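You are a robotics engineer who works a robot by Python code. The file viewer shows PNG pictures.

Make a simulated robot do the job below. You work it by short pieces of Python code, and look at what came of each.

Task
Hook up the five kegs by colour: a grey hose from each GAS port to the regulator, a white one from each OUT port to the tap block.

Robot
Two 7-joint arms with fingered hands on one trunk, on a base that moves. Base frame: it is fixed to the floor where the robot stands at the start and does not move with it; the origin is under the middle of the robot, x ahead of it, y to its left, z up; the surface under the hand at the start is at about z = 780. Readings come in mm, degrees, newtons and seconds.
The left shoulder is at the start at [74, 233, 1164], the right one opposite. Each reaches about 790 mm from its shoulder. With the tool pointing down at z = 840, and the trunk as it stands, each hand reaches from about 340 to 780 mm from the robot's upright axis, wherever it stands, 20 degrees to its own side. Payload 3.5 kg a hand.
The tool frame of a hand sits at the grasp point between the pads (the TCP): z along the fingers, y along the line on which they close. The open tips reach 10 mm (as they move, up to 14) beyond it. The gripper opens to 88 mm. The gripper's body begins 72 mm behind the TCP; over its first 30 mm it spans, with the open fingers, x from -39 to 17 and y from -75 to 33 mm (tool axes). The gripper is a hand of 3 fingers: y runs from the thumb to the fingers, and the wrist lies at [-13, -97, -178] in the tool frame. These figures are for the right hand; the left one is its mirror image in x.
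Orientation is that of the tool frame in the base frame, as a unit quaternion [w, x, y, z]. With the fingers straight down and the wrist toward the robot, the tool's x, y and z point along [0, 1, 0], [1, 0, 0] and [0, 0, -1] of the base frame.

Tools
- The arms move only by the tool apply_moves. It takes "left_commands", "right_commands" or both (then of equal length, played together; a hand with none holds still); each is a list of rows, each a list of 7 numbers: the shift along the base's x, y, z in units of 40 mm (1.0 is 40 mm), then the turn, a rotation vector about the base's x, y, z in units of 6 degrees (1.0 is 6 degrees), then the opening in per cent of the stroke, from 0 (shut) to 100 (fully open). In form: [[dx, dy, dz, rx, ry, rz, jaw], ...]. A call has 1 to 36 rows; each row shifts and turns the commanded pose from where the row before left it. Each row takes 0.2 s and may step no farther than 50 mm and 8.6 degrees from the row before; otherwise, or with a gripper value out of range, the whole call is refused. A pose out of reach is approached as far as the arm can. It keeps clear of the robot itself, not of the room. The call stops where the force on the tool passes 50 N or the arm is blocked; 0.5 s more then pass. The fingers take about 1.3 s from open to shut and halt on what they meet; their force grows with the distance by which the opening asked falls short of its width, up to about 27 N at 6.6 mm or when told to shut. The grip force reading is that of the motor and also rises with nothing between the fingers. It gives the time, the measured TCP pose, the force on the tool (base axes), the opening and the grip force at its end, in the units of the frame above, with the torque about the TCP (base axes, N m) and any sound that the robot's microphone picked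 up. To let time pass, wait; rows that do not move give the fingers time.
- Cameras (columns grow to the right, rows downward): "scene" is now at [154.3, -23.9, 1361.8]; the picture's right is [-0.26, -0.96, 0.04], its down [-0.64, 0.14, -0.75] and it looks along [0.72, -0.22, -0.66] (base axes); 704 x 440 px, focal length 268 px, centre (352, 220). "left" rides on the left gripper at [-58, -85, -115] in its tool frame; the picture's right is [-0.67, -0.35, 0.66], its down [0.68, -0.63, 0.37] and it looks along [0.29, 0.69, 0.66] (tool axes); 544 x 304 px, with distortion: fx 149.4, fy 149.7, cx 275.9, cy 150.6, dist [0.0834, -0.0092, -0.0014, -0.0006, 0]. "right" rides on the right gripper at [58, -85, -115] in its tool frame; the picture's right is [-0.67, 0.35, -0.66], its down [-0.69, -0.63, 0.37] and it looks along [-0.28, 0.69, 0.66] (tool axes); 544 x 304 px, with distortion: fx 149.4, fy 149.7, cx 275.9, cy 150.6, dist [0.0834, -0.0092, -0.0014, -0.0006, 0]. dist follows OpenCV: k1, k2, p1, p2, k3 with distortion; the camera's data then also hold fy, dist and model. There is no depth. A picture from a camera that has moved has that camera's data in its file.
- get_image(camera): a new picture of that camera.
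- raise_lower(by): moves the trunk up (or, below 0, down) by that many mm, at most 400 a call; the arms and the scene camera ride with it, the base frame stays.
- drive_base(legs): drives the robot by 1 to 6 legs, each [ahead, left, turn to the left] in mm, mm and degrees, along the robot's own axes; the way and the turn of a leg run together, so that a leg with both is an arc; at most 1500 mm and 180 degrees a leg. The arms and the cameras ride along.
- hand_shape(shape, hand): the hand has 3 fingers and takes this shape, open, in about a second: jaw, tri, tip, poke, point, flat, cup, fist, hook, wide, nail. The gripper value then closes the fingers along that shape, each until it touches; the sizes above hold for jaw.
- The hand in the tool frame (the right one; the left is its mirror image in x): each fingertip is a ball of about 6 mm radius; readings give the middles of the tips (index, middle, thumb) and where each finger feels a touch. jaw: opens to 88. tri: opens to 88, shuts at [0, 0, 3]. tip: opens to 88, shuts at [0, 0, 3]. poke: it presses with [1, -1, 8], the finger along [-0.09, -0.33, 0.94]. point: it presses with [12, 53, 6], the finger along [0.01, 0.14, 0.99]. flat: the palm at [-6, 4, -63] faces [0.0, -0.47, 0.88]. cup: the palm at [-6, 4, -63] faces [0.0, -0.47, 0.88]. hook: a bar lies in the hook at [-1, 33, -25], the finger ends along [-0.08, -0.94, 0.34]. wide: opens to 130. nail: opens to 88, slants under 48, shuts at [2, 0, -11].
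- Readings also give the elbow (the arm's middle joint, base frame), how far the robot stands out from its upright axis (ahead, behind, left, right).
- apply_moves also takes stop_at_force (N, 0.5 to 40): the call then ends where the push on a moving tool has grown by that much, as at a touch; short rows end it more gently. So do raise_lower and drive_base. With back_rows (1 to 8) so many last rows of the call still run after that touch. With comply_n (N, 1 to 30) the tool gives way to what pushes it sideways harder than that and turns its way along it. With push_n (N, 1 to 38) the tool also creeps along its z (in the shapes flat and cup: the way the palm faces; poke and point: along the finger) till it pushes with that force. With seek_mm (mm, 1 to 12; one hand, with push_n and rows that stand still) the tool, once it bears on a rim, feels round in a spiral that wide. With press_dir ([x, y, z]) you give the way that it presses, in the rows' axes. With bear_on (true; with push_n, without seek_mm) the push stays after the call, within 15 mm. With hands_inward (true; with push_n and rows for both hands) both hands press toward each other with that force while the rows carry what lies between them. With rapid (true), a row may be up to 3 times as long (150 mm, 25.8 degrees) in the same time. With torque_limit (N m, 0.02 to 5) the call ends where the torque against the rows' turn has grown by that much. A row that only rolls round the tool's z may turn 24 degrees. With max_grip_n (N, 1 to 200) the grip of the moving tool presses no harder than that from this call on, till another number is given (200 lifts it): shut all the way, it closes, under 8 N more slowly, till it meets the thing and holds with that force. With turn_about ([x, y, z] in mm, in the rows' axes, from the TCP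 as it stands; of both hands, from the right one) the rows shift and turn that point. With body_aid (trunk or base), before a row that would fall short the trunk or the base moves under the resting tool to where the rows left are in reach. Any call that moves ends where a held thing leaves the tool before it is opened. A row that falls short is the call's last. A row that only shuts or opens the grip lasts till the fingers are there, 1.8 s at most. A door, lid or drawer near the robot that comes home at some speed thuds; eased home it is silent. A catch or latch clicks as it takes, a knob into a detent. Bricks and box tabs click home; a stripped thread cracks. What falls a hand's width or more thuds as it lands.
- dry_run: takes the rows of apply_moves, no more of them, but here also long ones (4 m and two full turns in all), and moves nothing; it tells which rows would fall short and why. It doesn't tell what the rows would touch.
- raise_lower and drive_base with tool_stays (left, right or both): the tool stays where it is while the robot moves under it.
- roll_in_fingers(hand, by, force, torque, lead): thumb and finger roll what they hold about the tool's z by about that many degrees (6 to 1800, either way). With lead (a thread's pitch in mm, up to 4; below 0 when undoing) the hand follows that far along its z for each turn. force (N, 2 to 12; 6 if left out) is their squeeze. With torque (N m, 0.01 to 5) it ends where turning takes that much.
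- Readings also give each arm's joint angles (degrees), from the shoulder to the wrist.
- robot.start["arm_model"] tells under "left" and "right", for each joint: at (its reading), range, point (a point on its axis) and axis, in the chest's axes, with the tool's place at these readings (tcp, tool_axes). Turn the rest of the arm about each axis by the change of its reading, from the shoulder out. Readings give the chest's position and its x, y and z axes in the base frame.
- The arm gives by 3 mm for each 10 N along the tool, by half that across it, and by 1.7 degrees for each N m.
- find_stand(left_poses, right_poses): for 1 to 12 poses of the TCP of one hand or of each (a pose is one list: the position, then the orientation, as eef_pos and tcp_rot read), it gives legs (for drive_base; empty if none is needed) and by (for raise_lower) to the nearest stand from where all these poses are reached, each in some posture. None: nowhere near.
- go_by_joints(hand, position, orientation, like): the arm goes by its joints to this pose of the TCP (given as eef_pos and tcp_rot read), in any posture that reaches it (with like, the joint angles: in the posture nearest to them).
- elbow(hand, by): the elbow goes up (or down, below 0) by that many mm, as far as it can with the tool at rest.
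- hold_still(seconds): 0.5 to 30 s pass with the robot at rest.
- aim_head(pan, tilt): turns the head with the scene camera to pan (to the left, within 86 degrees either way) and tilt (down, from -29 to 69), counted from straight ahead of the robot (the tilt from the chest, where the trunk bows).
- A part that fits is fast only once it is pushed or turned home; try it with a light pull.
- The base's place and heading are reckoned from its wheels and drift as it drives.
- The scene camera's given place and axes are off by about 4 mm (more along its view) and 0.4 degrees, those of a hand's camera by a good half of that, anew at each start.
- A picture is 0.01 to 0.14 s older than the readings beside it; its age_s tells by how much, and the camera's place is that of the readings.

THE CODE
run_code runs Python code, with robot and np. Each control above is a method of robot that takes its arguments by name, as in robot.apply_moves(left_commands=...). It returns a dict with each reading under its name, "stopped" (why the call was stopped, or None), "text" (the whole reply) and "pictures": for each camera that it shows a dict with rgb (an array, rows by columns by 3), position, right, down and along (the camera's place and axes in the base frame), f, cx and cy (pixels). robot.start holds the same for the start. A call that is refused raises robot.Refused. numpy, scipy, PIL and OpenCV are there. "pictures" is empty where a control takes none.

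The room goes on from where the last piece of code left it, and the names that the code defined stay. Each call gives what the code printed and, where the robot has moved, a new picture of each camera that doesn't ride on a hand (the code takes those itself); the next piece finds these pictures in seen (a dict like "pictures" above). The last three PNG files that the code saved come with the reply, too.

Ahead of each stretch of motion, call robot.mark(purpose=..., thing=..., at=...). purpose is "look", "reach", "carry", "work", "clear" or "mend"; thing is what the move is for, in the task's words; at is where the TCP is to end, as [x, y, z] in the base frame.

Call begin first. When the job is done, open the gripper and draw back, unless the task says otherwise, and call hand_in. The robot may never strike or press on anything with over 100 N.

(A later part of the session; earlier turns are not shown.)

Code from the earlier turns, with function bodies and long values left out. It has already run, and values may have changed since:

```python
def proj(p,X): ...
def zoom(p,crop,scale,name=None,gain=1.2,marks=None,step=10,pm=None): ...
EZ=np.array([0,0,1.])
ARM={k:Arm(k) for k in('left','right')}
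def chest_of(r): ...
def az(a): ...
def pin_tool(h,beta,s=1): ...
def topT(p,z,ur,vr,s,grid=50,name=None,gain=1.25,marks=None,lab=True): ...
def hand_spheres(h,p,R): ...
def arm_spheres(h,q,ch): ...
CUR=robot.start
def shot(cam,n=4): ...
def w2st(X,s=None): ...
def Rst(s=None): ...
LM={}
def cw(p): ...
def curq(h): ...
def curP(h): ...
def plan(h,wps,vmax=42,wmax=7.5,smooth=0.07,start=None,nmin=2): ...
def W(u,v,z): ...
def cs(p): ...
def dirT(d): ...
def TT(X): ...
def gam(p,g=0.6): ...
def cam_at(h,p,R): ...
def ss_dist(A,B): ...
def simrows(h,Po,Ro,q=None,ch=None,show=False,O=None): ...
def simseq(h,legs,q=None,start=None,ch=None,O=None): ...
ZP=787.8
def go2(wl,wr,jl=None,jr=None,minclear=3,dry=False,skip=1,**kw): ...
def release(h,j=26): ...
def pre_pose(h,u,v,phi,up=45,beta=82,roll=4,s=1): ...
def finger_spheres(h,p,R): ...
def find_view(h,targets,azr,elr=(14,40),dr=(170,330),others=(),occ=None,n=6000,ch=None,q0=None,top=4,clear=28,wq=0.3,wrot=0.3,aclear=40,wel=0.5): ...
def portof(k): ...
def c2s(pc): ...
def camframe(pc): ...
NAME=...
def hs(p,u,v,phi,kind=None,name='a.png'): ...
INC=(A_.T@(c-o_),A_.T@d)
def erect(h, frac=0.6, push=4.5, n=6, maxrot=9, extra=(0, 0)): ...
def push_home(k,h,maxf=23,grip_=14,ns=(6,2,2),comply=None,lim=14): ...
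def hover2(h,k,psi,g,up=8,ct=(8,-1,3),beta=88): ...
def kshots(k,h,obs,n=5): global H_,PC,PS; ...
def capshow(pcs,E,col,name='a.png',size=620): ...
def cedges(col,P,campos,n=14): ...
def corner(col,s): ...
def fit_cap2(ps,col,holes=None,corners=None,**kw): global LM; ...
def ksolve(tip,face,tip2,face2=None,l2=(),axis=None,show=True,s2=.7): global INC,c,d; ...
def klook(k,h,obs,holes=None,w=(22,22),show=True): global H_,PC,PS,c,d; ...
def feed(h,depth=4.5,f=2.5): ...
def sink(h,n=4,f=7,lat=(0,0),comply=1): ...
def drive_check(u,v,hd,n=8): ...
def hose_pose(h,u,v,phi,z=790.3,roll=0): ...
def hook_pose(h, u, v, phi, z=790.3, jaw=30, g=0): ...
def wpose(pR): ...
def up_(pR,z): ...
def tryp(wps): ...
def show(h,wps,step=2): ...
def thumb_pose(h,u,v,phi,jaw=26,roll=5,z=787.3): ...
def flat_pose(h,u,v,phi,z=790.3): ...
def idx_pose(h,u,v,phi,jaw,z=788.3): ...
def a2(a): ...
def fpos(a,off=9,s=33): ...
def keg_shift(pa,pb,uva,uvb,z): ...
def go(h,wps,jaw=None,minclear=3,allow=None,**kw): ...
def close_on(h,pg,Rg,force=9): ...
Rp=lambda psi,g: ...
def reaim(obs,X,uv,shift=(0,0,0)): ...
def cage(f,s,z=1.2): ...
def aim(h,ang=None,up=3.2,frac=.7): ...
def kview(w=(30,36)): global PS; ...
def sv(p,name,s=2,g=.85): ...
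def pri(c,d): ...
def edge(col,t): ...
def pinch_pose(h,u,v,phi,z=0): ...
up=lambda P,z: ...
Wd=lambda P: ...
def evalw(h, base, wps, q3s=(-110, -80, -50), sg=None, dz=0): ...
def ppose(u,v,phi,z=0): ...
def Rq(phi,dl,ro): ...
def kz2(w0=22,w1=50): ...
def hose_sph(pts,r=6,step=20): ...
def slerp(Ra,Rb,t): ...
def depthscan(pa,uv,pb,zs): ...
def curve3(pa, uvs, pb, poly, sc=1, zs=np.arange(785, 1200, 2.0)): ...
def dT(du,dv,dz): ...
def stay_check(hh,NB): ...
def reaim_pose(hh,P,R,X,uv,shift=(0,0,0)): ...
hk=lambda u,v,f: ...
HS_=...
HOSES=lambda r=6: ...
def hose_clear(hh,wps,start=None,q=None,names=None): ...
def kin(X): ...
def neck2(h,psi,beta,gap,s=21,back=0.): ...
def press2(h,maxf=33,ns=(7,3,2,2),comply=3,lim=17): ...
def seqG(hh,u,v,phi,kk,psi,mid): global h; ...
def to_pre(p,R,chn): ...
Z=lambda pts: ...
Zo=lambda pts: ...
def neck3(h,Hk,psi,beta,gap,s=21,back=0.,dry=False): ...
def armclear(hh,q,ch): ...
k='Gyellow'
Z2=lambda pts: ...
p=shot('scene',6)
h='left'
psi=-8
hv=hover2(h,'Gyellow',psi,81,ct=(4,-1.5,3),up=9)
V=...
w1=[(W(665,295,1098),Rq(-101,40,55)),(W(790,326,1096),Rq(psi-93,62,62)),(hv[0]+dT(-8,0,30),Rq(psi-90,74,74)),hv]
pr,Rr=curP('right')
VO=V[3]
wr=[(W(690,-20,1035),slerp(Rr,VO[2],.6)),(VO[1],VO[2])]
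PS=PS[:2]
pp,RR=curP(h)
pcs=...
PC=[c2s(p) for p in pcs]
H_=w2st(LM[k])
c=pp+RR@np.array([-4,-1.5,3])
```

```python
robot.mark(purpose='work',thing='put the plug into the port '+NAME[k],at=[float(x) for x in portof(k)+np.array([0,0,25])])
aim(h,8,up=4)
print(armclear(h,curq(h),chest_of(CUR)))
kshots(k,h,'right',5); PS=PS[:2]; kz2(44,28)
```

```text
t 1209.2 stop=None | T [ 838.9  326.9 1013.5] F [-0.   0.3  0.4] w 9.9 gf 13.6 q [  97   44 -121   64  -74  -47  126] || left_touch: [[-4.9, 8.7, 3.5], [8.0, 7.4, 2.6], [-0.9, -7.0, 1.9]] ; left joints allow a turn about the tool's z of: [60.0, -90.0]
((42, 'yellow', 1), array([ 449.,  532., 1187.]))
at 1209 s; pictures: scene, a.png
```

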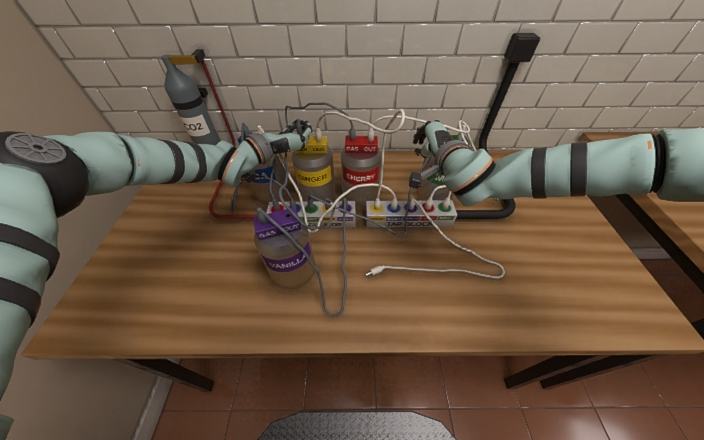

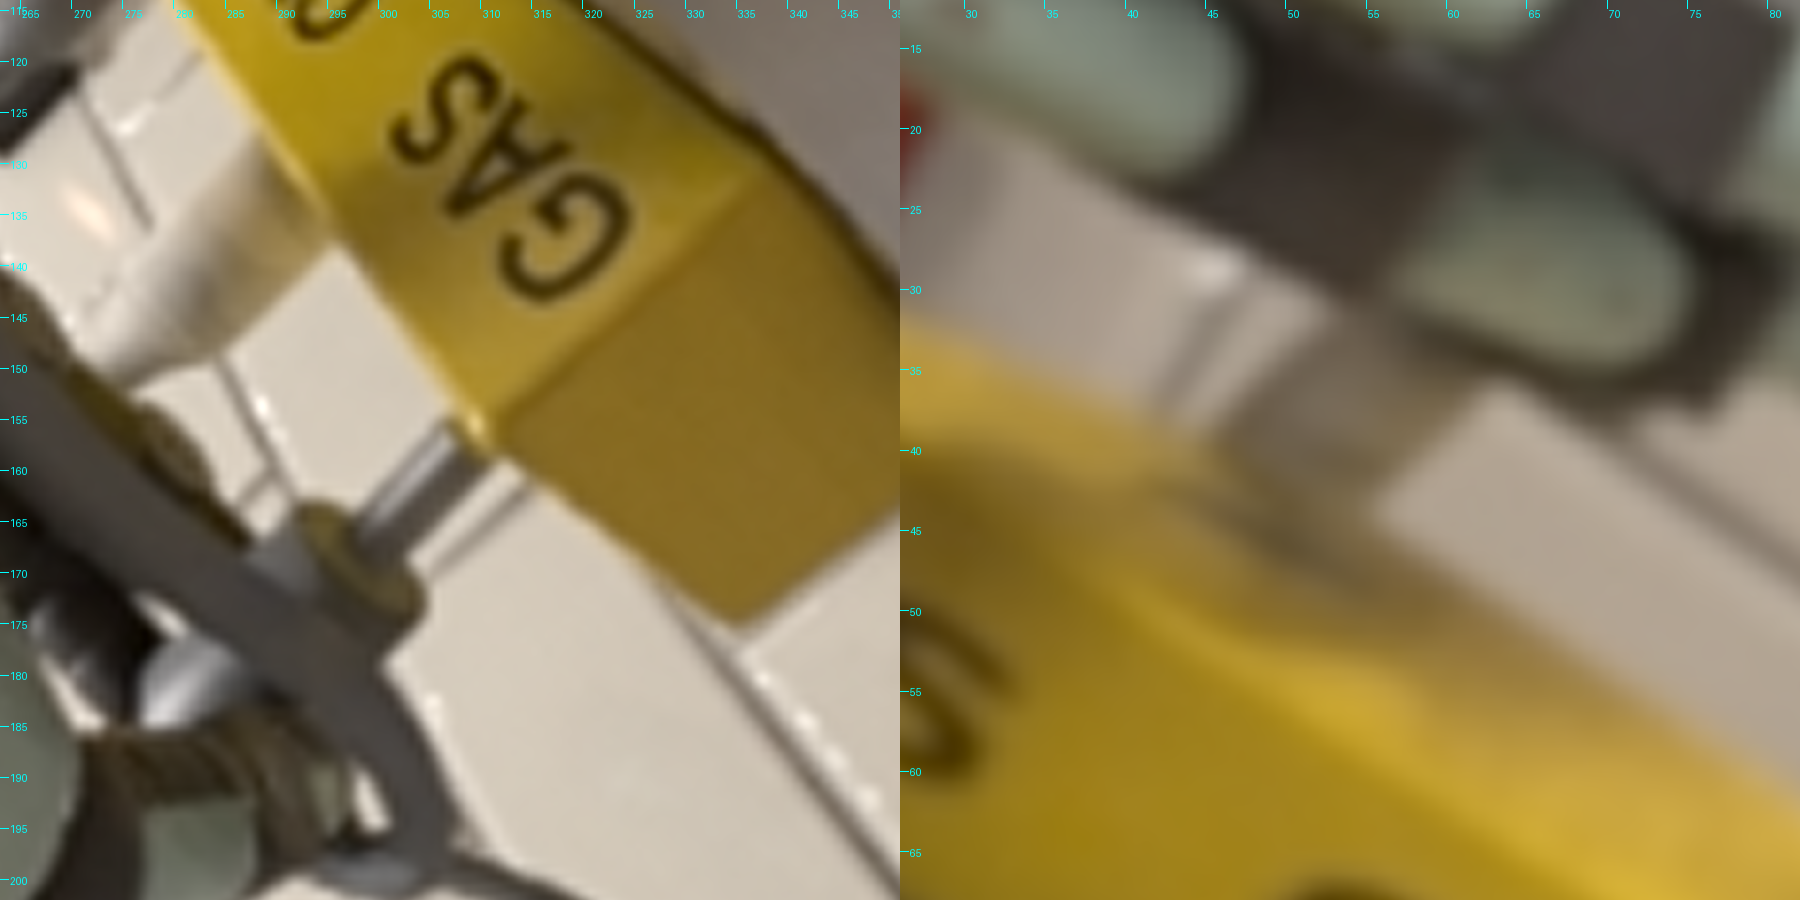

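```python
pcs,E=fit_cap2(PS,'yellow',holes={1:{'Gyellow':(48.9,45.2)}},corners={0:{'FL':(310.3,157),'BL':(335.5,175.7)},1:{'FR':(91.3,81),'BR':(125,90)}})
PC=[c2s(p) for p in pcs]; H_=w2st(LM[k]); o_,A_=camframe(PC[0]); c=o_+A_@INC[0]; d=A_@INC[1]
ksolve((309.5,157.3),(298.2,168.6),(50.4,41.8),l2=[(57.5,34.2)],s2=.7)
```

```text
left 11 shift [-2.3  0.5 -2.6] [-0.09 -0.19  0.01]
right 12 shift [ 6.8 -2.5 -1.2] [0.07 0.03 0.93]
[40.97 19.22 30.   -1.07 -0.16]
res [ 0.1 -0.  -0.4  0.4 -0.4  0.5  0.2] tip sd [0.4 0.4 0.3]
beta 96 dir [-0.12  0.03 -0.99] tip-hole [-0.5 -0.4  3.9]
at 1209 s; pictures: a.png
```

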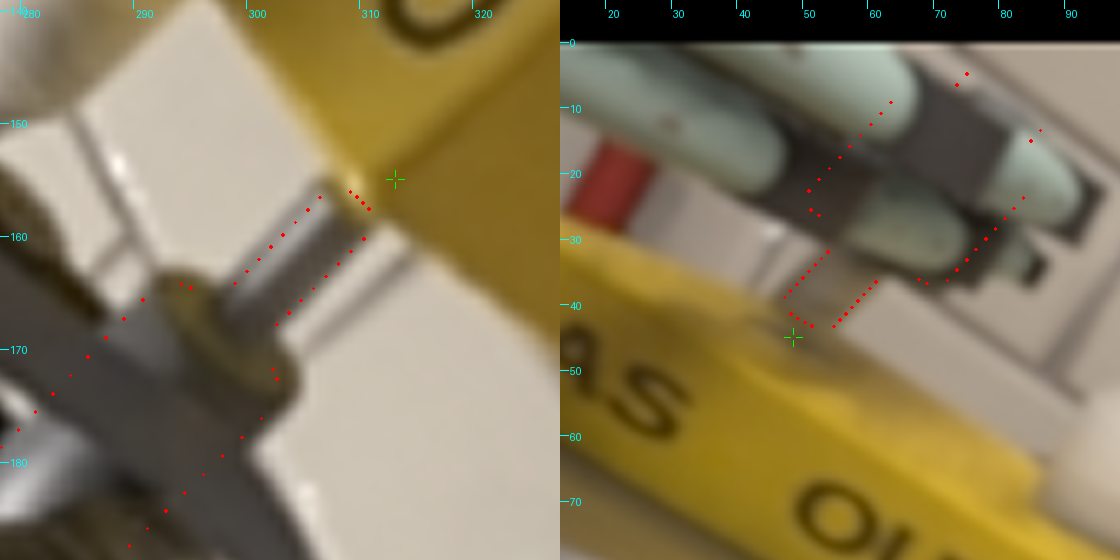

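```python
feed(h); kview((28,24))
```

```text
stopped [-0.5 -0.7 -5.7] depth by kinematics 1.8 [-1.1  0.7  0.5] [[-5.0, 10.8, 2.8], [8.3, 10.7, 4.5], [-0.3, -10.3, 2.0]] []
at 1211 s; pictures: scene, a.png
```

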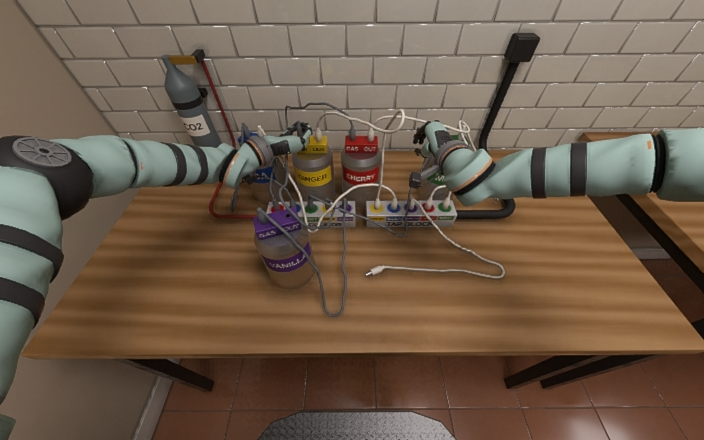

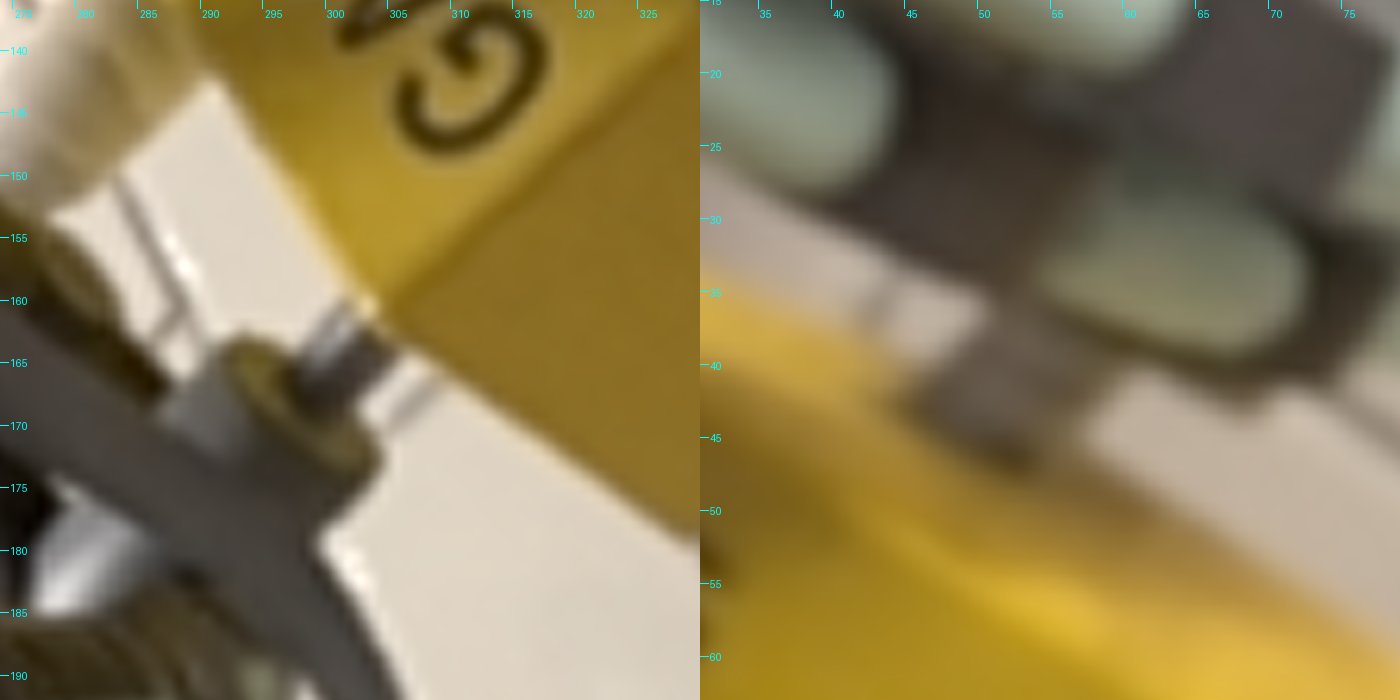

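```python
dz=sink(h,n=3,f=5,lat=(-.4,0))
if dz<-2: erect(h,frac=.3,push=4); sink(h,n=3)
kview((28,24)); print(TT(curP(h)[0]))
```

```text
free [ 0.6  1.6 -4. ] [-0.8 -0.2  5.5] [[-3.8, 10.7, 3.1], [8.3, 10.7, 4.5], [0.3, -10.8, 1.5]] []
None asked [-3.7  1.   0. ] got [-3.3  1.4  0.3] [ 0.5 -0.2  3.5] [[-4.1, 12.2, 3.4], [8.3, 10.7, 4.5], [0.3, -10.8, 1.5]] []
free [-0.2 -0.9 -3. ] [-0.2 -1.   3.7] [[-4.1, 12.2, 3.4], [8.3, 10.7, 4.5], [0.3, -10.8, 1.5]] []
[ 835.6  328.2 1001.1]
at 1215 s; pictures: scene, a.png
```

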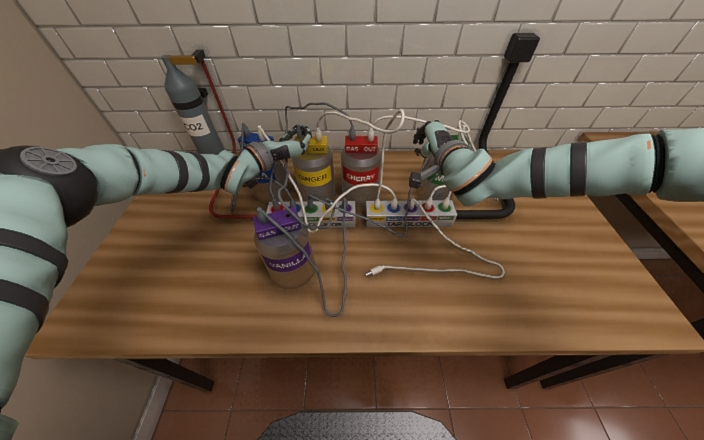

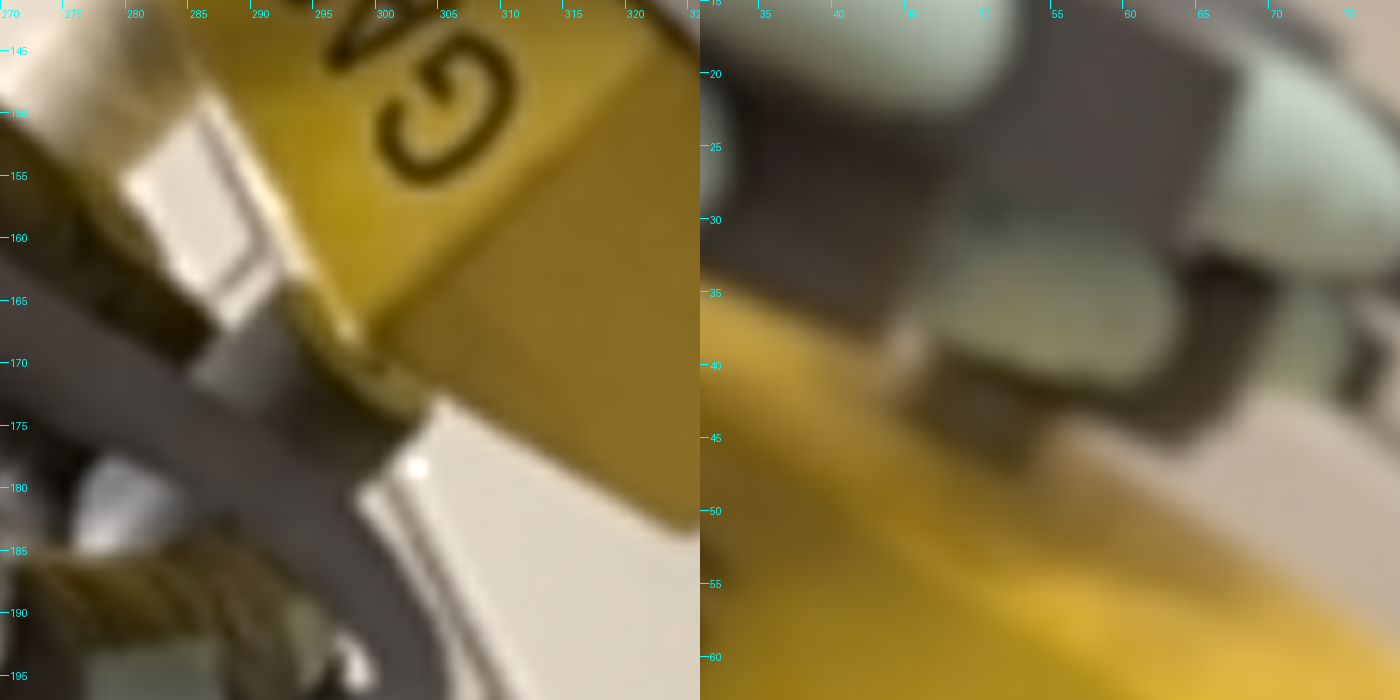

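```python
Hk=W(838.5,327.1,976.3)
ok=push_home(k,h,maxf=26,grip_=22,ns=(7,2,2),comply=1.5,lim=10); print(ok,TT(curP(h)[0])); kview((28,24))
```

```text
False F [-0.6  -0.97 13.6 ] moved [-0.55 -1.69 -6.1 ] [] [[-2.0, 10.5, 2.5], [11.3, 11.1, 4.4], [2.6, -10.4, 2.0]]
False F [-0.61 -0.65 11.4 ] moved [ -0.78  -1.35 -11.8 ] ['heard: snap'] [[-2.0, 10.5, 2.5], [11.3, 11.1, 4.4], [2.6, -10.4, 2.0]]
True [834.8 326.9 989.3]
at 1217 s; pictures: scene, a.png
```

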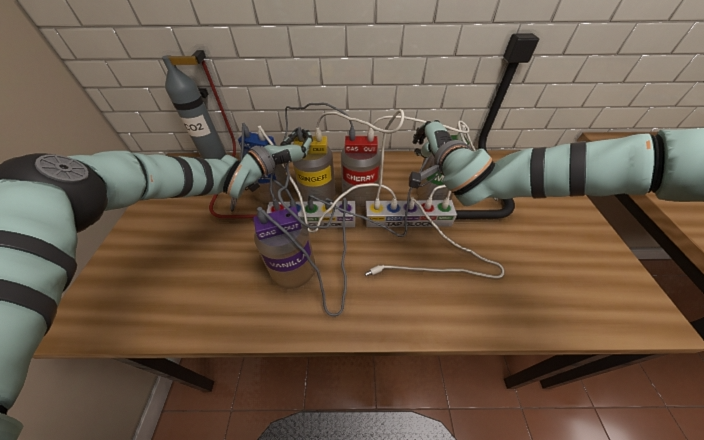

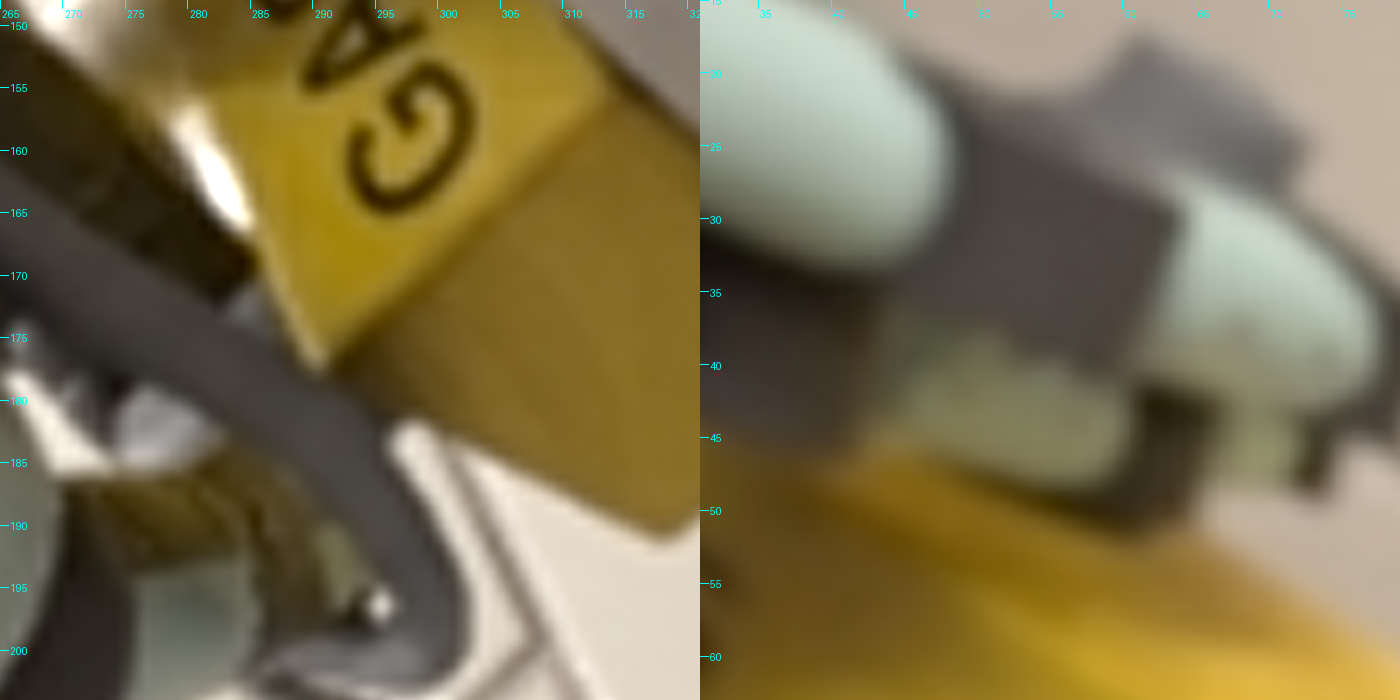

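```python
ch=chest_of(CUR); ps=shot('scene',6); topT(cw(ps),ZP,(500,640),(40,240),6,grid=20,name='a.png')
HS_['G2']=[(838,327,1012),(825,355,1000),(770,350,950),(700,300,900),(660,280,870),(700,262,870),(733,265,866)]
HS_['G1']=[(733,219,868),(600,215,815),(470,215,800),(458,235,800),(480,255,835),(530,310,935),(568,368,1012)]
h='right'; k='Opurple'; KIND='w'; psi=25; hv=hover2(h,k,psi,82,ct=(4,-1.5,3),up=9); print(TT(portof(k)))
pre=pre_pose(h,565,138,117,up=26,beta=88,roll=2); g0=pre_pose(h,565,138,117,up=0,beta=88,roll=2); pr,Rr=curP(h)
wr=[(W(660,30,1005),slerp(Rr,pre[1],.35)),(W(575,110,900),slerp(Rr,pre[1],.9)),pre]
wc=[(W(562,136,845),Rq(117,5,15)),(W(550,150,935),Rq(117,15,45)),(W(545,225,1025),Rq(116,45,68)),(hv[0]+dT(-18,-22,18),Rq(115,74,77)),hv]
simseq(h,[('reach',wr+[g0]),('carry',wc),('press',[(hv[0]-26*EZ,Rp(psi,87))])]); show(h,wr+[g0]+wc,3); hose_clear(h,wr+[g0]+wc)
qr,er=ARM[h].ik(ch[1].T@(hv[0]-ch[0]),ch[1].T@hv[1],np.array([100,35,-100,110,-15,-40,50.]),40,margin=4); print(qr.round(0),er)
So=arm_spheres('right',qr,ch)[0]; Og=np.vstack([hand_spheres('right',*hv),finger_spheres('right',*hv)]); HG=portof(k)
V=find_view('left',[HG+2*EZ,HG+12*EZ],(20,175),elr=(12,28),dr=(110,240),others=[So,HOSES()],occ=[Og,Og],aclear=28,clear=28,q0=np.array([80,60,-80,110,0,-40,70.]),n=12000,top=8)
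```

```text
[582.4 324.1 974.1]
reach 11 {'qend': array([  95.,   40., -119.,  106.,   31.,  -45.,  120.]), 'err': 0.0, 'marg': 24, 'clear': (21, 'table', 2)}
carry 20 {'qend': array([ 129.,   17., -135.,  109.,  -18.,  -71.,  105.]), 'err': 0.0, 'marg': 12, 'clear': (16, 'post1', 0)}
press 3 {'qend': array([ 122.,   15., -136.,  106.,  -17.,  -78.,  102.]), 'err': 0.0, 'marg': 11, 'clear': (4, 'purple', 1)}
0 [ 748.   49. 1015.] [  98.   58. -104.  102.   14.  -60.  143.] 0.0 (107, 'post16', 0) elbow [ 408. -198. 1215.]
3 [666.  40. 998.] [ 106.   68. -112.  117.   23.  -51.  130.] 0.0 (146, 'green', 0) elbow [ 375. -229. 1254.]
6 [594.  93. 921.] [ 109.   57. -119.  120.   35.  -46.  120.] 0.0 (131, 'post12', 0) elbow [ 407. -183. 1258.]
9 [566. 136. 813.] [  97.   42. -119.  110.   31.  -48.  121.] 0.0 (42, 'table', 2) elbow [ 444. -130. 1185.]
12 [558. 140. 872.] [  93.   46. -114.  124.   18.  -77.  132.] 0.0 (91, 'table', 2) elbow [ 435. -156. 1173.]
15 [551. 154. 934.] [  90.   47. -113.  131.    5.  -97.  134.] 0.0 (120, 'purple', 0) elbow [ 432. -163. 1157.]
18 [547. 194. 988.] [  95.   41. -114.  130.    1. -106.  124.] 0.0 (97, 'purple', 0) elbow [ 446. -126. 1172.]
21 [ 550.  243. 1026.] [ 105.   33. -118.  126.   -0. -105.  113.] 0.0 (78, 'purple', 0) elbow [ 455.  -74. 1212.]
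24 [ 564.  298. 1032.] [ 117.   23. -124.  117.   -0.  -95.  102.] 0.0 (49, 'post1', 0) elbow [ 446.   -6. 1260.]
27 [ 581.  324. 1018.] [ 128.   18. -135.  110.  -15.  -73.  105.] 0.0 (19, 'post1', 0) elbow [ 423.   33. 1304.]
28 [ 582.  326. 1016.] [ 129.   17. -136.  109.  -18.  -71.  105.] 0.0 (16, 'post1', 0) elbow [ 421.   36. 1307.]
right {'W4': (94, 7), 'G1': (9, 28), 'G4': (162, 0), 'G5': (202, 28), 'W5': (67, 0), 'W3': (136, 0), 'W2': (29, 0), 'G3': (39, 8), 'W1': (130, 1), 'G2': (126, 9)}
[ 96.  35. -99. 110. -21. -41.  51.] 0.0
1737 found
tcp [668. 428. 978.] cam [ 524.  413. 1029.] az 123 el 24 L 116 rot 47 sc 4.87 [ 66.  79. -71. 117.  20. -40.  93.] [479.  33.]
tcp [ 668.  383. 1054.] cam [ 518.  404. 1026.] az 129 el 24 L 112 rot 13 sc 3.42 [ 64.  78. -67. 122. -14. -39.  86.] [459.  55.]
tcp [ 656.  404. 1046.] cam [ 508.  403. 1007.] az 134 el 14 L 112 rot 23 sc 3.43 [ 54.  77. -61. 125. -20. -52.  96.] [445.  46.]
tcp [ 659.  412. 1031.] cam [ 507.  401. 1012.] az 135 el 16 L 112 rot 33 sc 3.97 [ 49.  76. -56. 123. -17. -50. 105.] [475.  71.]
tcp [ 653.  449. 1035.] cam [ 500.  450. 1035.] az 123 el 20 L 159 rot 30 sc 3.55 [ 53.  87. -58. 122. -14. -34. 104.] [492.  33.]
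tcp [701. 389. 969.] cam [ 572.  434. 1037.] az 96 el 27 L 124 rot 53 sc 5.17 [ 85.  72. -94.  93.  19.   6.  82.] [520.  69.]
tcp [677. 394. 998.] cam [ 527.  417. 1020.] az 121 el 20 L 115 rot 33 sc 3.28 [ 61.  77. -65. 112.  -5. -22.  93.] [430.  71.]
tcp [ 649.  380. 1073.] cam [ 503.  397. 1029.] az 137 el 24 L 118 rot 16 sc 2.95 [ 61.  79. -65. 127. -17. -48.  88.] [477.  78.]
at 1217 s; pictures: a.png
```

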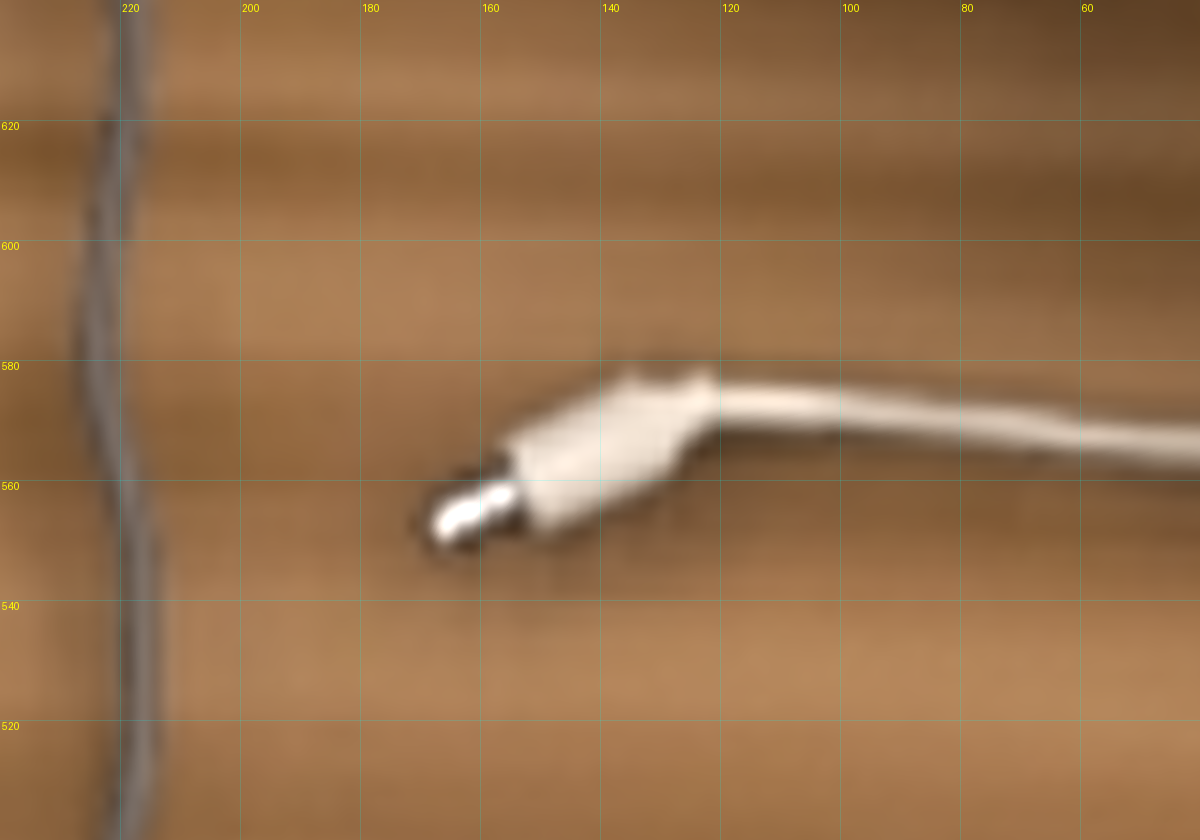

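```python
Oc=np.vstack([Og,hose_sph([(568,368,974),(568,368,1012)],r=11,step=5),hose_sph(HS_['G1'][-3:],r=9,step=6)])
V=find_view('left',[HG+2*EZ,HG+14*EZ],(35,190),elr=(12,30),dr=(110,260),others=[So,HOSES()],occ=[Oc,Oc],aclear=28,clear=30,q0=np.array([85,60,-95,90,-10,-20,80.]),n=14000,top=10)
```

```text
1130 found
tcp [710. 355. 974.] cam [ 588.  440. 1010.] az 87 el 13 L 119 rot 40 sc 4.20 [ 68.  64. -69.  82. -17.  28.  81.] [451.  29.]
tcp [ 702.  329. 1050.] cam [ 588.  430. 1034.] az 87 el 26 L 118 rot 35 sc 4.46 [ 59.  62. -47.  90. -35.  29.  68.] [495.  28.]
tcp [ 708.  330. 1019.] cam [ 592.  427. 1042.] az 85 el 30 L 120 rot 39 sc 4.57 [ 72.  64. -69.  84. -19.  30.  77.] [505.  82.]
tcp [ 705.  322. 1016.] cam [ 595.  426. 1034.] az 83 el 27 L 115 rot 41 sc 4.34 [ 70.  61. -65.  81. -22.  35.  74.] [487.  77.]
tcp [703. 351. 974.] cam [ 583.  433. 1021.] az 90 el 20 L 116 rot 28 sc 3.21 [ 87.  67. -92.  88. -15.  20.  77.] [386.  25.]
tcp [ 700.  334. 1014.] cam [ 586.  436. 1016.] az 88 el 17 L 117 rot 61 sc 4.22 [ 54.  55. -47.  77. -18.  42.  78.] [500. 146.]
tcp [712. 348. 969.] cam [ 610.  451. 1017.] az 78 el 15 L 135 rot 63 sc 4.26 [ 71.  57. -75.  66. -10.  48.  85.] [507. 102.]
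tcp [ 705.  308. 1036.] cam [ 613.  430. 1033.] az 74 el 25 L 122 rot 43 sc 3.92 [ 68.  58. -57.  78. -34.  46.  58.] [456.  22.]
tcp [ 697.  336. 1016.] cam [ 585.  439. 1026.] az 89 el 21 L 123 rot 84 sc 5.02 [ 51.  53. -47.  76.  -5.  42.  90.] [511. 269.]
tcp [ 707.  298. 1002.] cam [ 625.  427. 1015.] az 67 el 16 L 116 rot 57 sc 4.46 [ 72.  49. -66.  59. -24.  64.  63.] [486.  70.]
at 1217 s; pictures: none, as the robot has not moved
```

```python
PO,RO=reaim_pose('left',V[2][1],V[2][2],HG+6*EZ,(495,70),shift=(8,10,-8)); print(TT(PO),TT(cam_at('left',PO,RO)['position']),dirT(RO[:,2]))
pl,Rl=curP('left'); Fl=Rst().T@az(-8)
h='left'; wl=[(pl-40*Fl+12*EZ,Rp(-10,84)),(W(745,340,1030),slerp(Rl,RO,.75)),(PO,RO)]
show('left',wl,1); hose_clear('left',wl)
h='right'; pre=pre_pose(h,564.5,141.5,117,up=26,beta=88,roll=2); wr=[(W(655,25,1005),slerp(Rr,pre[1],.35)),(W(572,115,900),slerp(Rr,pre[1],.9)),pre]
go2(wl,wr,dry=True,vmax=32,skip=3)
```

```text
[ 711.4  335.1 1011.3] [ 599.7  437.4 1033.8] (-59.1, -47.6)
0 [835. 327. 989.] [  92.   41. -119.   59.  -75.  -51.  126.] 0.0 (3, 'yellow', 1) elbow [ 449.  527. 1157.]
1 [824. 328. 993.] [  94.   44. -120.   64.  -75.  -49.  125.] 0.0 (8, 'yellow', 0) elbow [ 446.  538. 1172.]
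2 [ 802.  332. 1000.] [  99.   49. -122.   74.  -76.  -45.  127.] 0.0 (23, 'yellow', 0) elbow [ 437.  555. 1201.]
3 [ 788.  334. 1005.] [ 102.   52. -124.   78.  -79.  -42.  134.] 0.0 (38, 'yellow', 0) elbow [ 431.  563. 1218.]
4 [ 782.  334. 1009.] [ 103.   53. -125.   79.  -82.  -41.  144.] 0.0 (48, 'yellow', 0) elbow [ 427.  567. 1227.]
5 [ 776.  335. 1013.] [ 105.   54. -126.   80.  -85.  -41.  154.] 0.0 (56, 'purple', 9) elbow [ 424.  569. 1235.]
6 [ 769.  336. 1016.] [ 106.   55. -127.   80.  -88.  -42.  165.] 0.0 (56, 'purple', 9) elbow [ 422.  570. 1242.]
7 [ 763.  337. 1020.] [ 106.   57. -125.   82.  -90.  -39.  170.] 0.02 (48, 'purple', 9) elbow [ 416.  579. 1243.]
8 [ 757.  338. 1023.] [  98.   65. -108.   86. -102.  -26.  170.] 0.13 (61, 'purple', 9) elbow [ 396.  618. 1222.]
9 [ 751.  339. 1026.] [  99.   69. -108.   88.  -98.  -23.  170.] 0.22 (78, 'purple', 9) elbow [ 382.  631. 1232.]
10 [ 744.  339. 1027.] [  99.   70. -108.   91.  -94.  -22.  170.] 0.24 (72, 'post1', 9) elbow [ 377.  636. 1233.]
11 [ 734.  338. 1024.] [ 91.  73. -97.  94. -95. -15. 170.] 0.3 (67, 'post1', 9) elbow [ 364.  654. 1214.]
12 [ 723.  337. 1018.] [ 80.  74. -83.  97. -95.  -7. 170.] 0.35 (58, 'post1', 9) elbow [ 353.  667. 1184.]
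13 [ 714.  336. 1013.] [ 79.  72. -82.  98. -92.  -6. 170.] 0.32 (36, 'post1', 9) elbow [ 360.  662. 1176.]
14 [ 711.  335. 1011.] [ 74.  73. -76.  99. -93.  -3. 170.] 0.37 (46, 'post1', 9) elbow [ 350.  670. 1166.]
left {'W4': (3, 0), 'G1': (48, 13), 'G4': (22, 0), 'G5': (14, 0), 'W5': (22, 0), 'W3': (365, 0), 'W2': (137, 0), 'G3': (103, 0), 'W1': (275, 0), 'G2': (-6, 0)}
14 rows (30, 'post1', 9, 'left', 14) 0.354 [ 77.  71. -79.  99. -91.  -4. 170.] [ 100.   41. -120.  109.   35.  -45.  119.] left hand would fall short: row 8, 9, 10, 11, 12, 13 (row 8: joint 7 at its end (1 is at the shoulder); short by 7.0 mm and 7.0 degrees; another posture of the arm reaches the last pose; with body_aid the robot looks for a place from which the rows are in reach)
left fingertips at the last pose, as now bent (base frame): [[778.0, 55.0, 1011.0], [790.0, 55.0, 1011.0], [782.0, 71.0, 998.0]]
right fingertips at the last pose, as now bent (base frame): [[586.0, -64.0, 813.0], [588.0, -78.0, 812.0], [566.0, -72.0, 812.0]]
at 1217 s; pictures: scene
```

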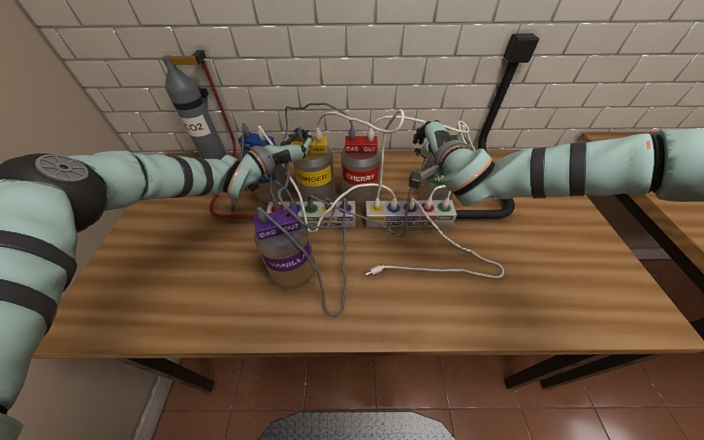

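```python
import io,contextlib
h='left'; w_back=(pl-42*Fl+14*EZ,Rp(-10,82))
with contextlib.redirect_stdout(io.StringIO()):
    V=find_view('left',[HG+2*EZ,HG+14*EZ],(35,190),elr=(12,32),dr=(110,280),others=[So,HOSES()],occ=[Oc,Oc],aclear=28,clear=30,q0=np.array([98,65,-108,100,-50,-35,115.]),n=16000,top=60)
good=[]
for o in V:
    mid=((w_back[0]+o[1])/2+35*EZ,slerp(w_back[1],o[2],.55)); Po,Ro=plan(h,[w_back,mid,(o[1],o[2])]); s=simrows(h,Po[3:],Ro[3:])
    if s['err']<.01 and s['marg']>=8 and s['clear'][0]>=20:
        good.append((o,mid)); print(len(good)-1,'tcp',TT(o[1]).round(0),'cam',TT(cam_at(h,o[1],o[2])['position']).round(0),'az %.0f el %.0f L %.0f rot %.0f sc %.2f'%o[4:],proj(cam_at(h,o[1],o[2]),HG)[0].round(0),s)
    if len(good)>=8: break
h='right'
```

```text
0 tcp [ 720.  286. 1050.] cam [ 672.  431. 1036.] az 50 el 21 L 150 rot 85 sc 4.15 [49. 31.] {'qend': array([ 113.,   55., -132.,   96.,  -74.,  -42.,   69.]), 'err': 0.0, 'marg': 15, 'clear': (30, 'post1', 7)}
1 tcp [ 748.  293. 1039.] cam [ 693.  433. 1069.] az 45 el 29 L 178 rot 93 sc 3.78 [38. 36.] {'qend': array([ 121.,   49., -139.,   91.,  -84.,  -27.,   76.]), 'err': 0.0, 'marg': 8, 'clear': (43, 'yellow', 0)}
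2 tcp [ 735.  348. 1065.] cam [ 661.  480. 1041.] az 63 el 19 L 184 rot 77 sc 3.00 [73. 29.] {'qend': array([ 113.,   61., -133.,   98.,  -65.,  -43.,   67.]), 'err': 0.0, 'marg': 14, 'clear': (50, 'purple', 5)}
3 tcp [ 728.  317. 1052.] cam [ 675.  459. 1035.] az 56 el 18 L 172 rot 77 sc 2.79 [101.  33.] {'qend': array([ 113.,   58., -133.,   94.,  -83.,  -42.,   86.]), 'err': 0.0, 'marg': 14, 'clear': (43, 'purple', 5)}
4 tcp [ 706.  292. 1070.] cam [ 671.  439. 1047.] az 52 el 24 L 159 rot 85 sc 2.95 [100.  27.] {'qend': array([ 113.,   58., -131.,   97.,  -83.,  -47.,   78.]), 'err': 0.0, 'marg': 16, 'clear': (41, 'post1', 7)}
5 tcp [ 734.  375. 1037.] cam [ 638.  494. 1032.] az 72 el 15 L 186 rot 64 sc 2.49 [122.  22.] {'qend': array([ 118.,   62., -137.,  100.,  -62.,  -32.,   76.]), 'err': 0.0, 'marg': 10, 'clear': (48, 'purple', 5)}
6 tcp [ 721.  345. 1065.] cam [ 658.  480. 1026.] az 64 el 14 L 179 rot 72 sc 2.41 [115.  31.] {'qend': array([ 109.,   63., -130.,   98.,  -75.,  -48.,   80.]), 'err': 0.0, 'marg': 17, 'clear': (45, 'post1', 5)}
7 tcp [ 715.  306. 1097.] cam [ 670.  450. 1070.] az 55 el 30 L 177 rot 95 sc 3.53 [33. 30.] {'qend': array([ 113.,   60., -131.,   99.,  -70.,  -50.,   56.]), 'err': 0.0, 'marg': 16, 'clear': (48, 'post1', 7)}
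at 1217 s; pictures: none, as the robot has not moved
```

```python
o,mid=good[2]; PO,RO=reaim_pose('left',o[1],o[2],HG+6*EZ,(80,45),shift=(0,0,4)); print(TT(PO),dirT(RO[:,2]),dirT(RO[:,1]))
wl=[w_back,((w_back[0]+PO)/2+25*EZ,slerp(w_back[1],RO,.5)),(PO,RO)]
show('left',wl,2); hose_clear('left',wl); go2(wl,wr,dry=True,vmax=32,skip=3)
ql,_=ARM['left'].ik(ch[1].T@(PO-ch[0]),ch[1].T@RO,np.array([113,61,-133,98,-65,-43,67.]),30); print('arms at the port',ss_dist(arm_spheres('left',ql,ch)[0],So))
```

```text
[ 732.6  345.8 1065.2] (-20.2, 16.4) (-96.3, -39.2)
0 [835. 327. 989.] [  92.   41. -119.   59.  -75.  -51.  126.] 0.0 (3, 'yellow', 1) elbow [ 449.  527. 1157.]
2 [ 794.  333. 1008.] [ 101.   51. -124.   77.  -75.  -43.  121.] 0.0 (32, 'yellow', 0) elbow [ 433.  560. 1214.]
4 [ 771.  338. 1044.] [ 108.   56. -127.   88.  -73.  -40.  103.] 0.0 (67, 'post1', 8) elbow [ 416.  576. 1250.]
6 [ 752.  342. 1061.] [ 112.   59. -130.   94.  -70.  -40.   85.] 0.0 (64, 'post1', 7) elbow [ 405.  585. 1268.]
8 [ 735.  345. 1065.] [ 114.   61. -133.   98.  -67.  -42.   69.] 0.0 (52, 'purple', 5) elbow [ 398.  589. 1276.]
9 [ 733.  346. 1065.] [ 114.   61. -134.   99.  -66.  -42.   66.] 0.0 (50, 'purple', 5) elbow [ 397.  590. 1278.]
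left {'W4': (3, 0), 'G1': (65, 9), 'G4': (22, 0), 'G5': (14, 0), 'W5': (22, 0), 'W3': (365, 0), 'W2': (137, 0), 'G3': (103, 0), 'W1': (275, 0), 'G2': (-6, 0)}
13 rows (29, 'yellow', 0, 'left', 3) 0 [ 114.   61. -134.   99.  -66.  -42.   66.] [  99.   41. -120.  109.   35.  -45.  119.] 
arms at the port 68.43845184204163
at 1217 s; pictures: scene
```

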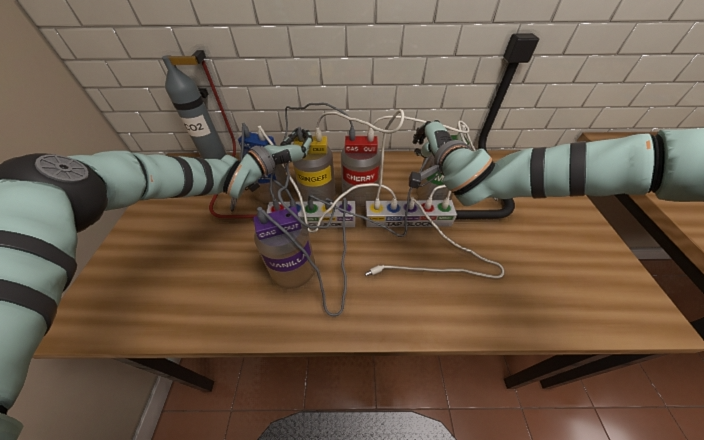

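```python
robot.mark(purpose='clear',thing='let go of the ginger GAS plug',at=[float(x) for x in PO])
release('left',24)
robot.mark(purpose='reach',thing='free plug of the vanilla white hose',at=[float(x) for x in pre[0]-26*EZ])
wl[0]=(pl-52*Fl+16*EZ,Rp(-10,82))
go2(wl,wr,jl=14,jr=26,vmax=30,skip=3,minclear=15)
h='right'; p=shot(h,6); hs(p,564.5,141.5,117); sv(shot('left',4),'b.png',2)
```

```text
50 rows (-84, 'purple', 11, 'left', 17) 0.103 [ 120.  -11.  143.   99.   21. -124.  149.] [ 100.   41. -120.  110.   35.  -46.  120.] left hand would fall short: row 34, 35, 36 (row 34: the arm would meet the robot's body; short by 2.0 mm and 5.0 degrees; another posture of the arm reaches the last pose; with body_aid the robot looks for a place from which the rows are in reach)
left fingertips at the last pose, as now bent (base frame): [[845.0, 50.0, 1016.0], [836.0, 39.0, 1014.0], [838.0, 41.0, 1047.0]]
right fingertips at the last pose, as now bent (base frame): [[585.0, -91.0, 890.0], [586.0, -105.0, 889.0], [565.0, -97.0, 887.0]]
Traceback (most recent call last):
  File "code615", line 5, in <module>
    go2(wl,wr,jl=14,jr=26,vmax=30,skip=3,minclear=15)
    ~~~^^^^^^^^^^^^^^^^^^^^^^^^^^^^^^^^^^^^^^^^^^^^^^
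  File "code68", line 18, in go2
    if not ok or worst[0]<minclear: raise RuntimeError('refused by me')
                                    ^^^^^^^^^^^^^^^^^^^^^^^^^^^^^^^^^^^
RuntimeError: refused by me
at 1218 s; pictures: scene
```

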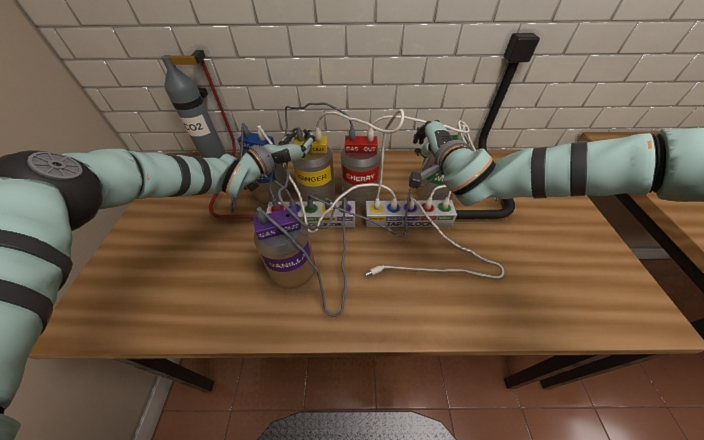

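```python
wl[0]=(pl-52*Fl+16*EZ,w_back[1])
go2(wl,wr,jl=14,jr=26,vmax=30,skip=3,minclear=15)
h='right'; p=shot(h,6); hs(p,564.5,141.5,117); sv(shot('left',4),'b.png',2)
```

```text
13 rows (29, 'yellow', 0, 'left', 3) 0 [ 115.   61. -134.  100.  -66.  -42.   65.] [ 100.   41. -119.  110.   35.  -46.  119.] 
t 1221.8 stop=None | T [ 733.8  346.9 1064.4] F [ 0.1 -0.4  1. ] w 13.8 gf 0.0 q [ 110   65 -125  101  -69  -36   61] || left joints allow a turn about the tool's z of: [270.0, -110.0] ; right joints allow a turn about the tool's z of: [60.0, -280.0]
t 1221.8 stop=None | T [565.5 140.9 815.8] F [ 0.4 -0.1 -0.1] w 21.8 gf 0.2 q [  99   42 -119  110   35  -46  120] || left joints allow a turn about the tool's z of: [270.0, -110.0] ; right joints allow a turn about the tool's z of: [60.0, -280.0]
at 1222 s; pictures: scene, a.png, b.png
```

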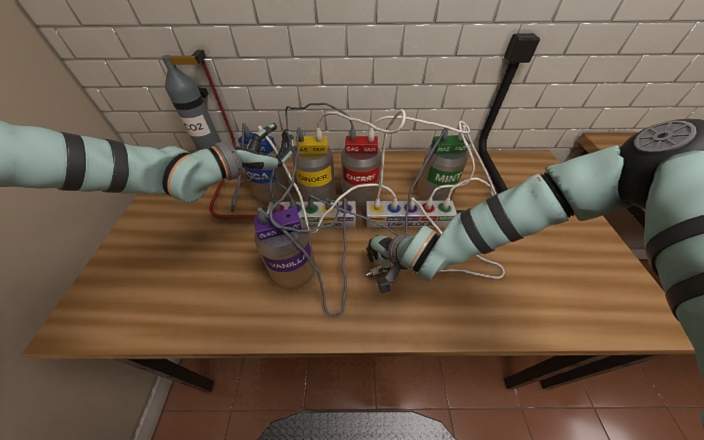

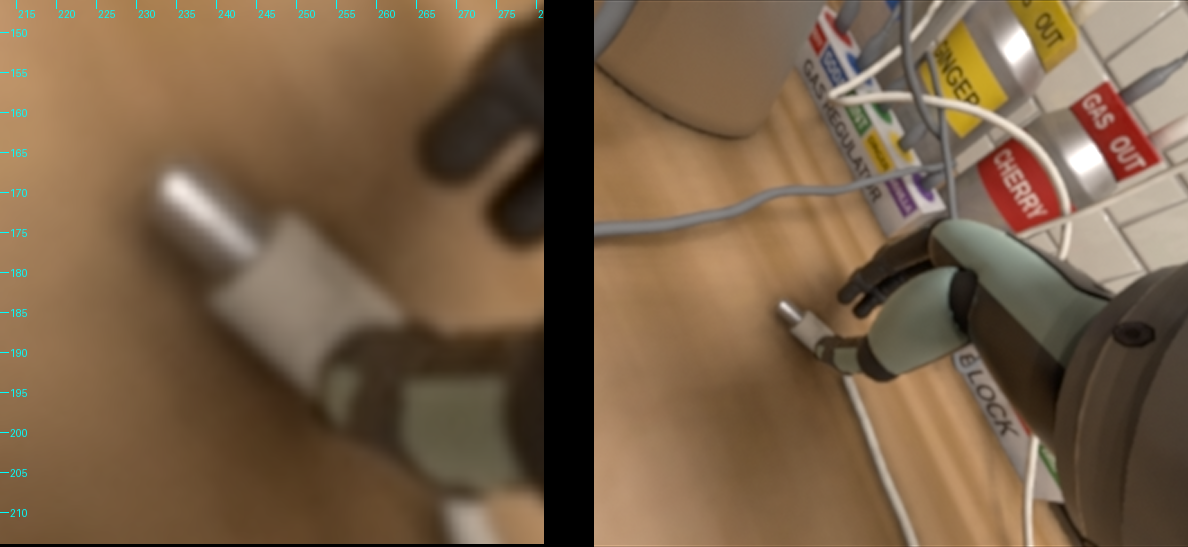

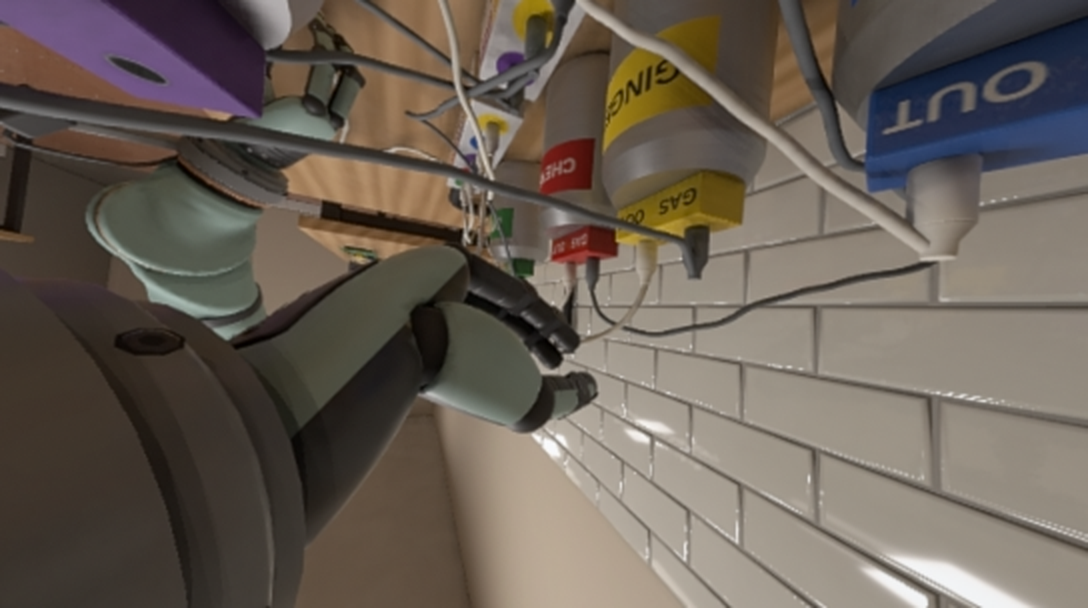

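```python
ps=shot('scene',8); zoom(gam(ps,.75),(190,100,370,260),8,step=10,gain=1.15).save('a.png'); print(CUR['left_force'])
pp,RR=curP('left'); S=hand_spheres('left',pp,RR)
print([(i,TT(s[:3]).round(0).tolist(),proj(cs(ps),s[:3])[0].round(0).tolist()) for i,s in enumerate(S)])
sv(gam(p,.8),'b.png',2)
```

```text
[0.0, -0.4, 1.0]
[(0, [714.0, 335.0, 1042.0], [286.0, 146.0]), (1, [692.0, 337.0, 1027.0], [285.0, 159.0]), (2, [718.0, 373.0, 1074.0], [264.0, 131.0]), (3, [696.0, 391.0, 1076.0], [253.0, 137.0]), (4, [672.0, 400.0, 1075.0], [245.0, 145.0]), (5, [652.0, 365.0, 1045.0], [265.0, 164.0]), (6, [650.0, 406.0, 1075.0], [239.0, 152.0]), (7, [615.0, 431.0, 1076.0], [219.0, 163.0]), (8, [576.0, 473.0, 1085.0], [183.0, 174.0]), (9, [657.0, 492.0, 1044.0], [200.0, 163.0]), (10, [640.0, 465.0, 1057.0], [209.0, 163.0])]
at 1222 s; pictures: a.png, b.png
```

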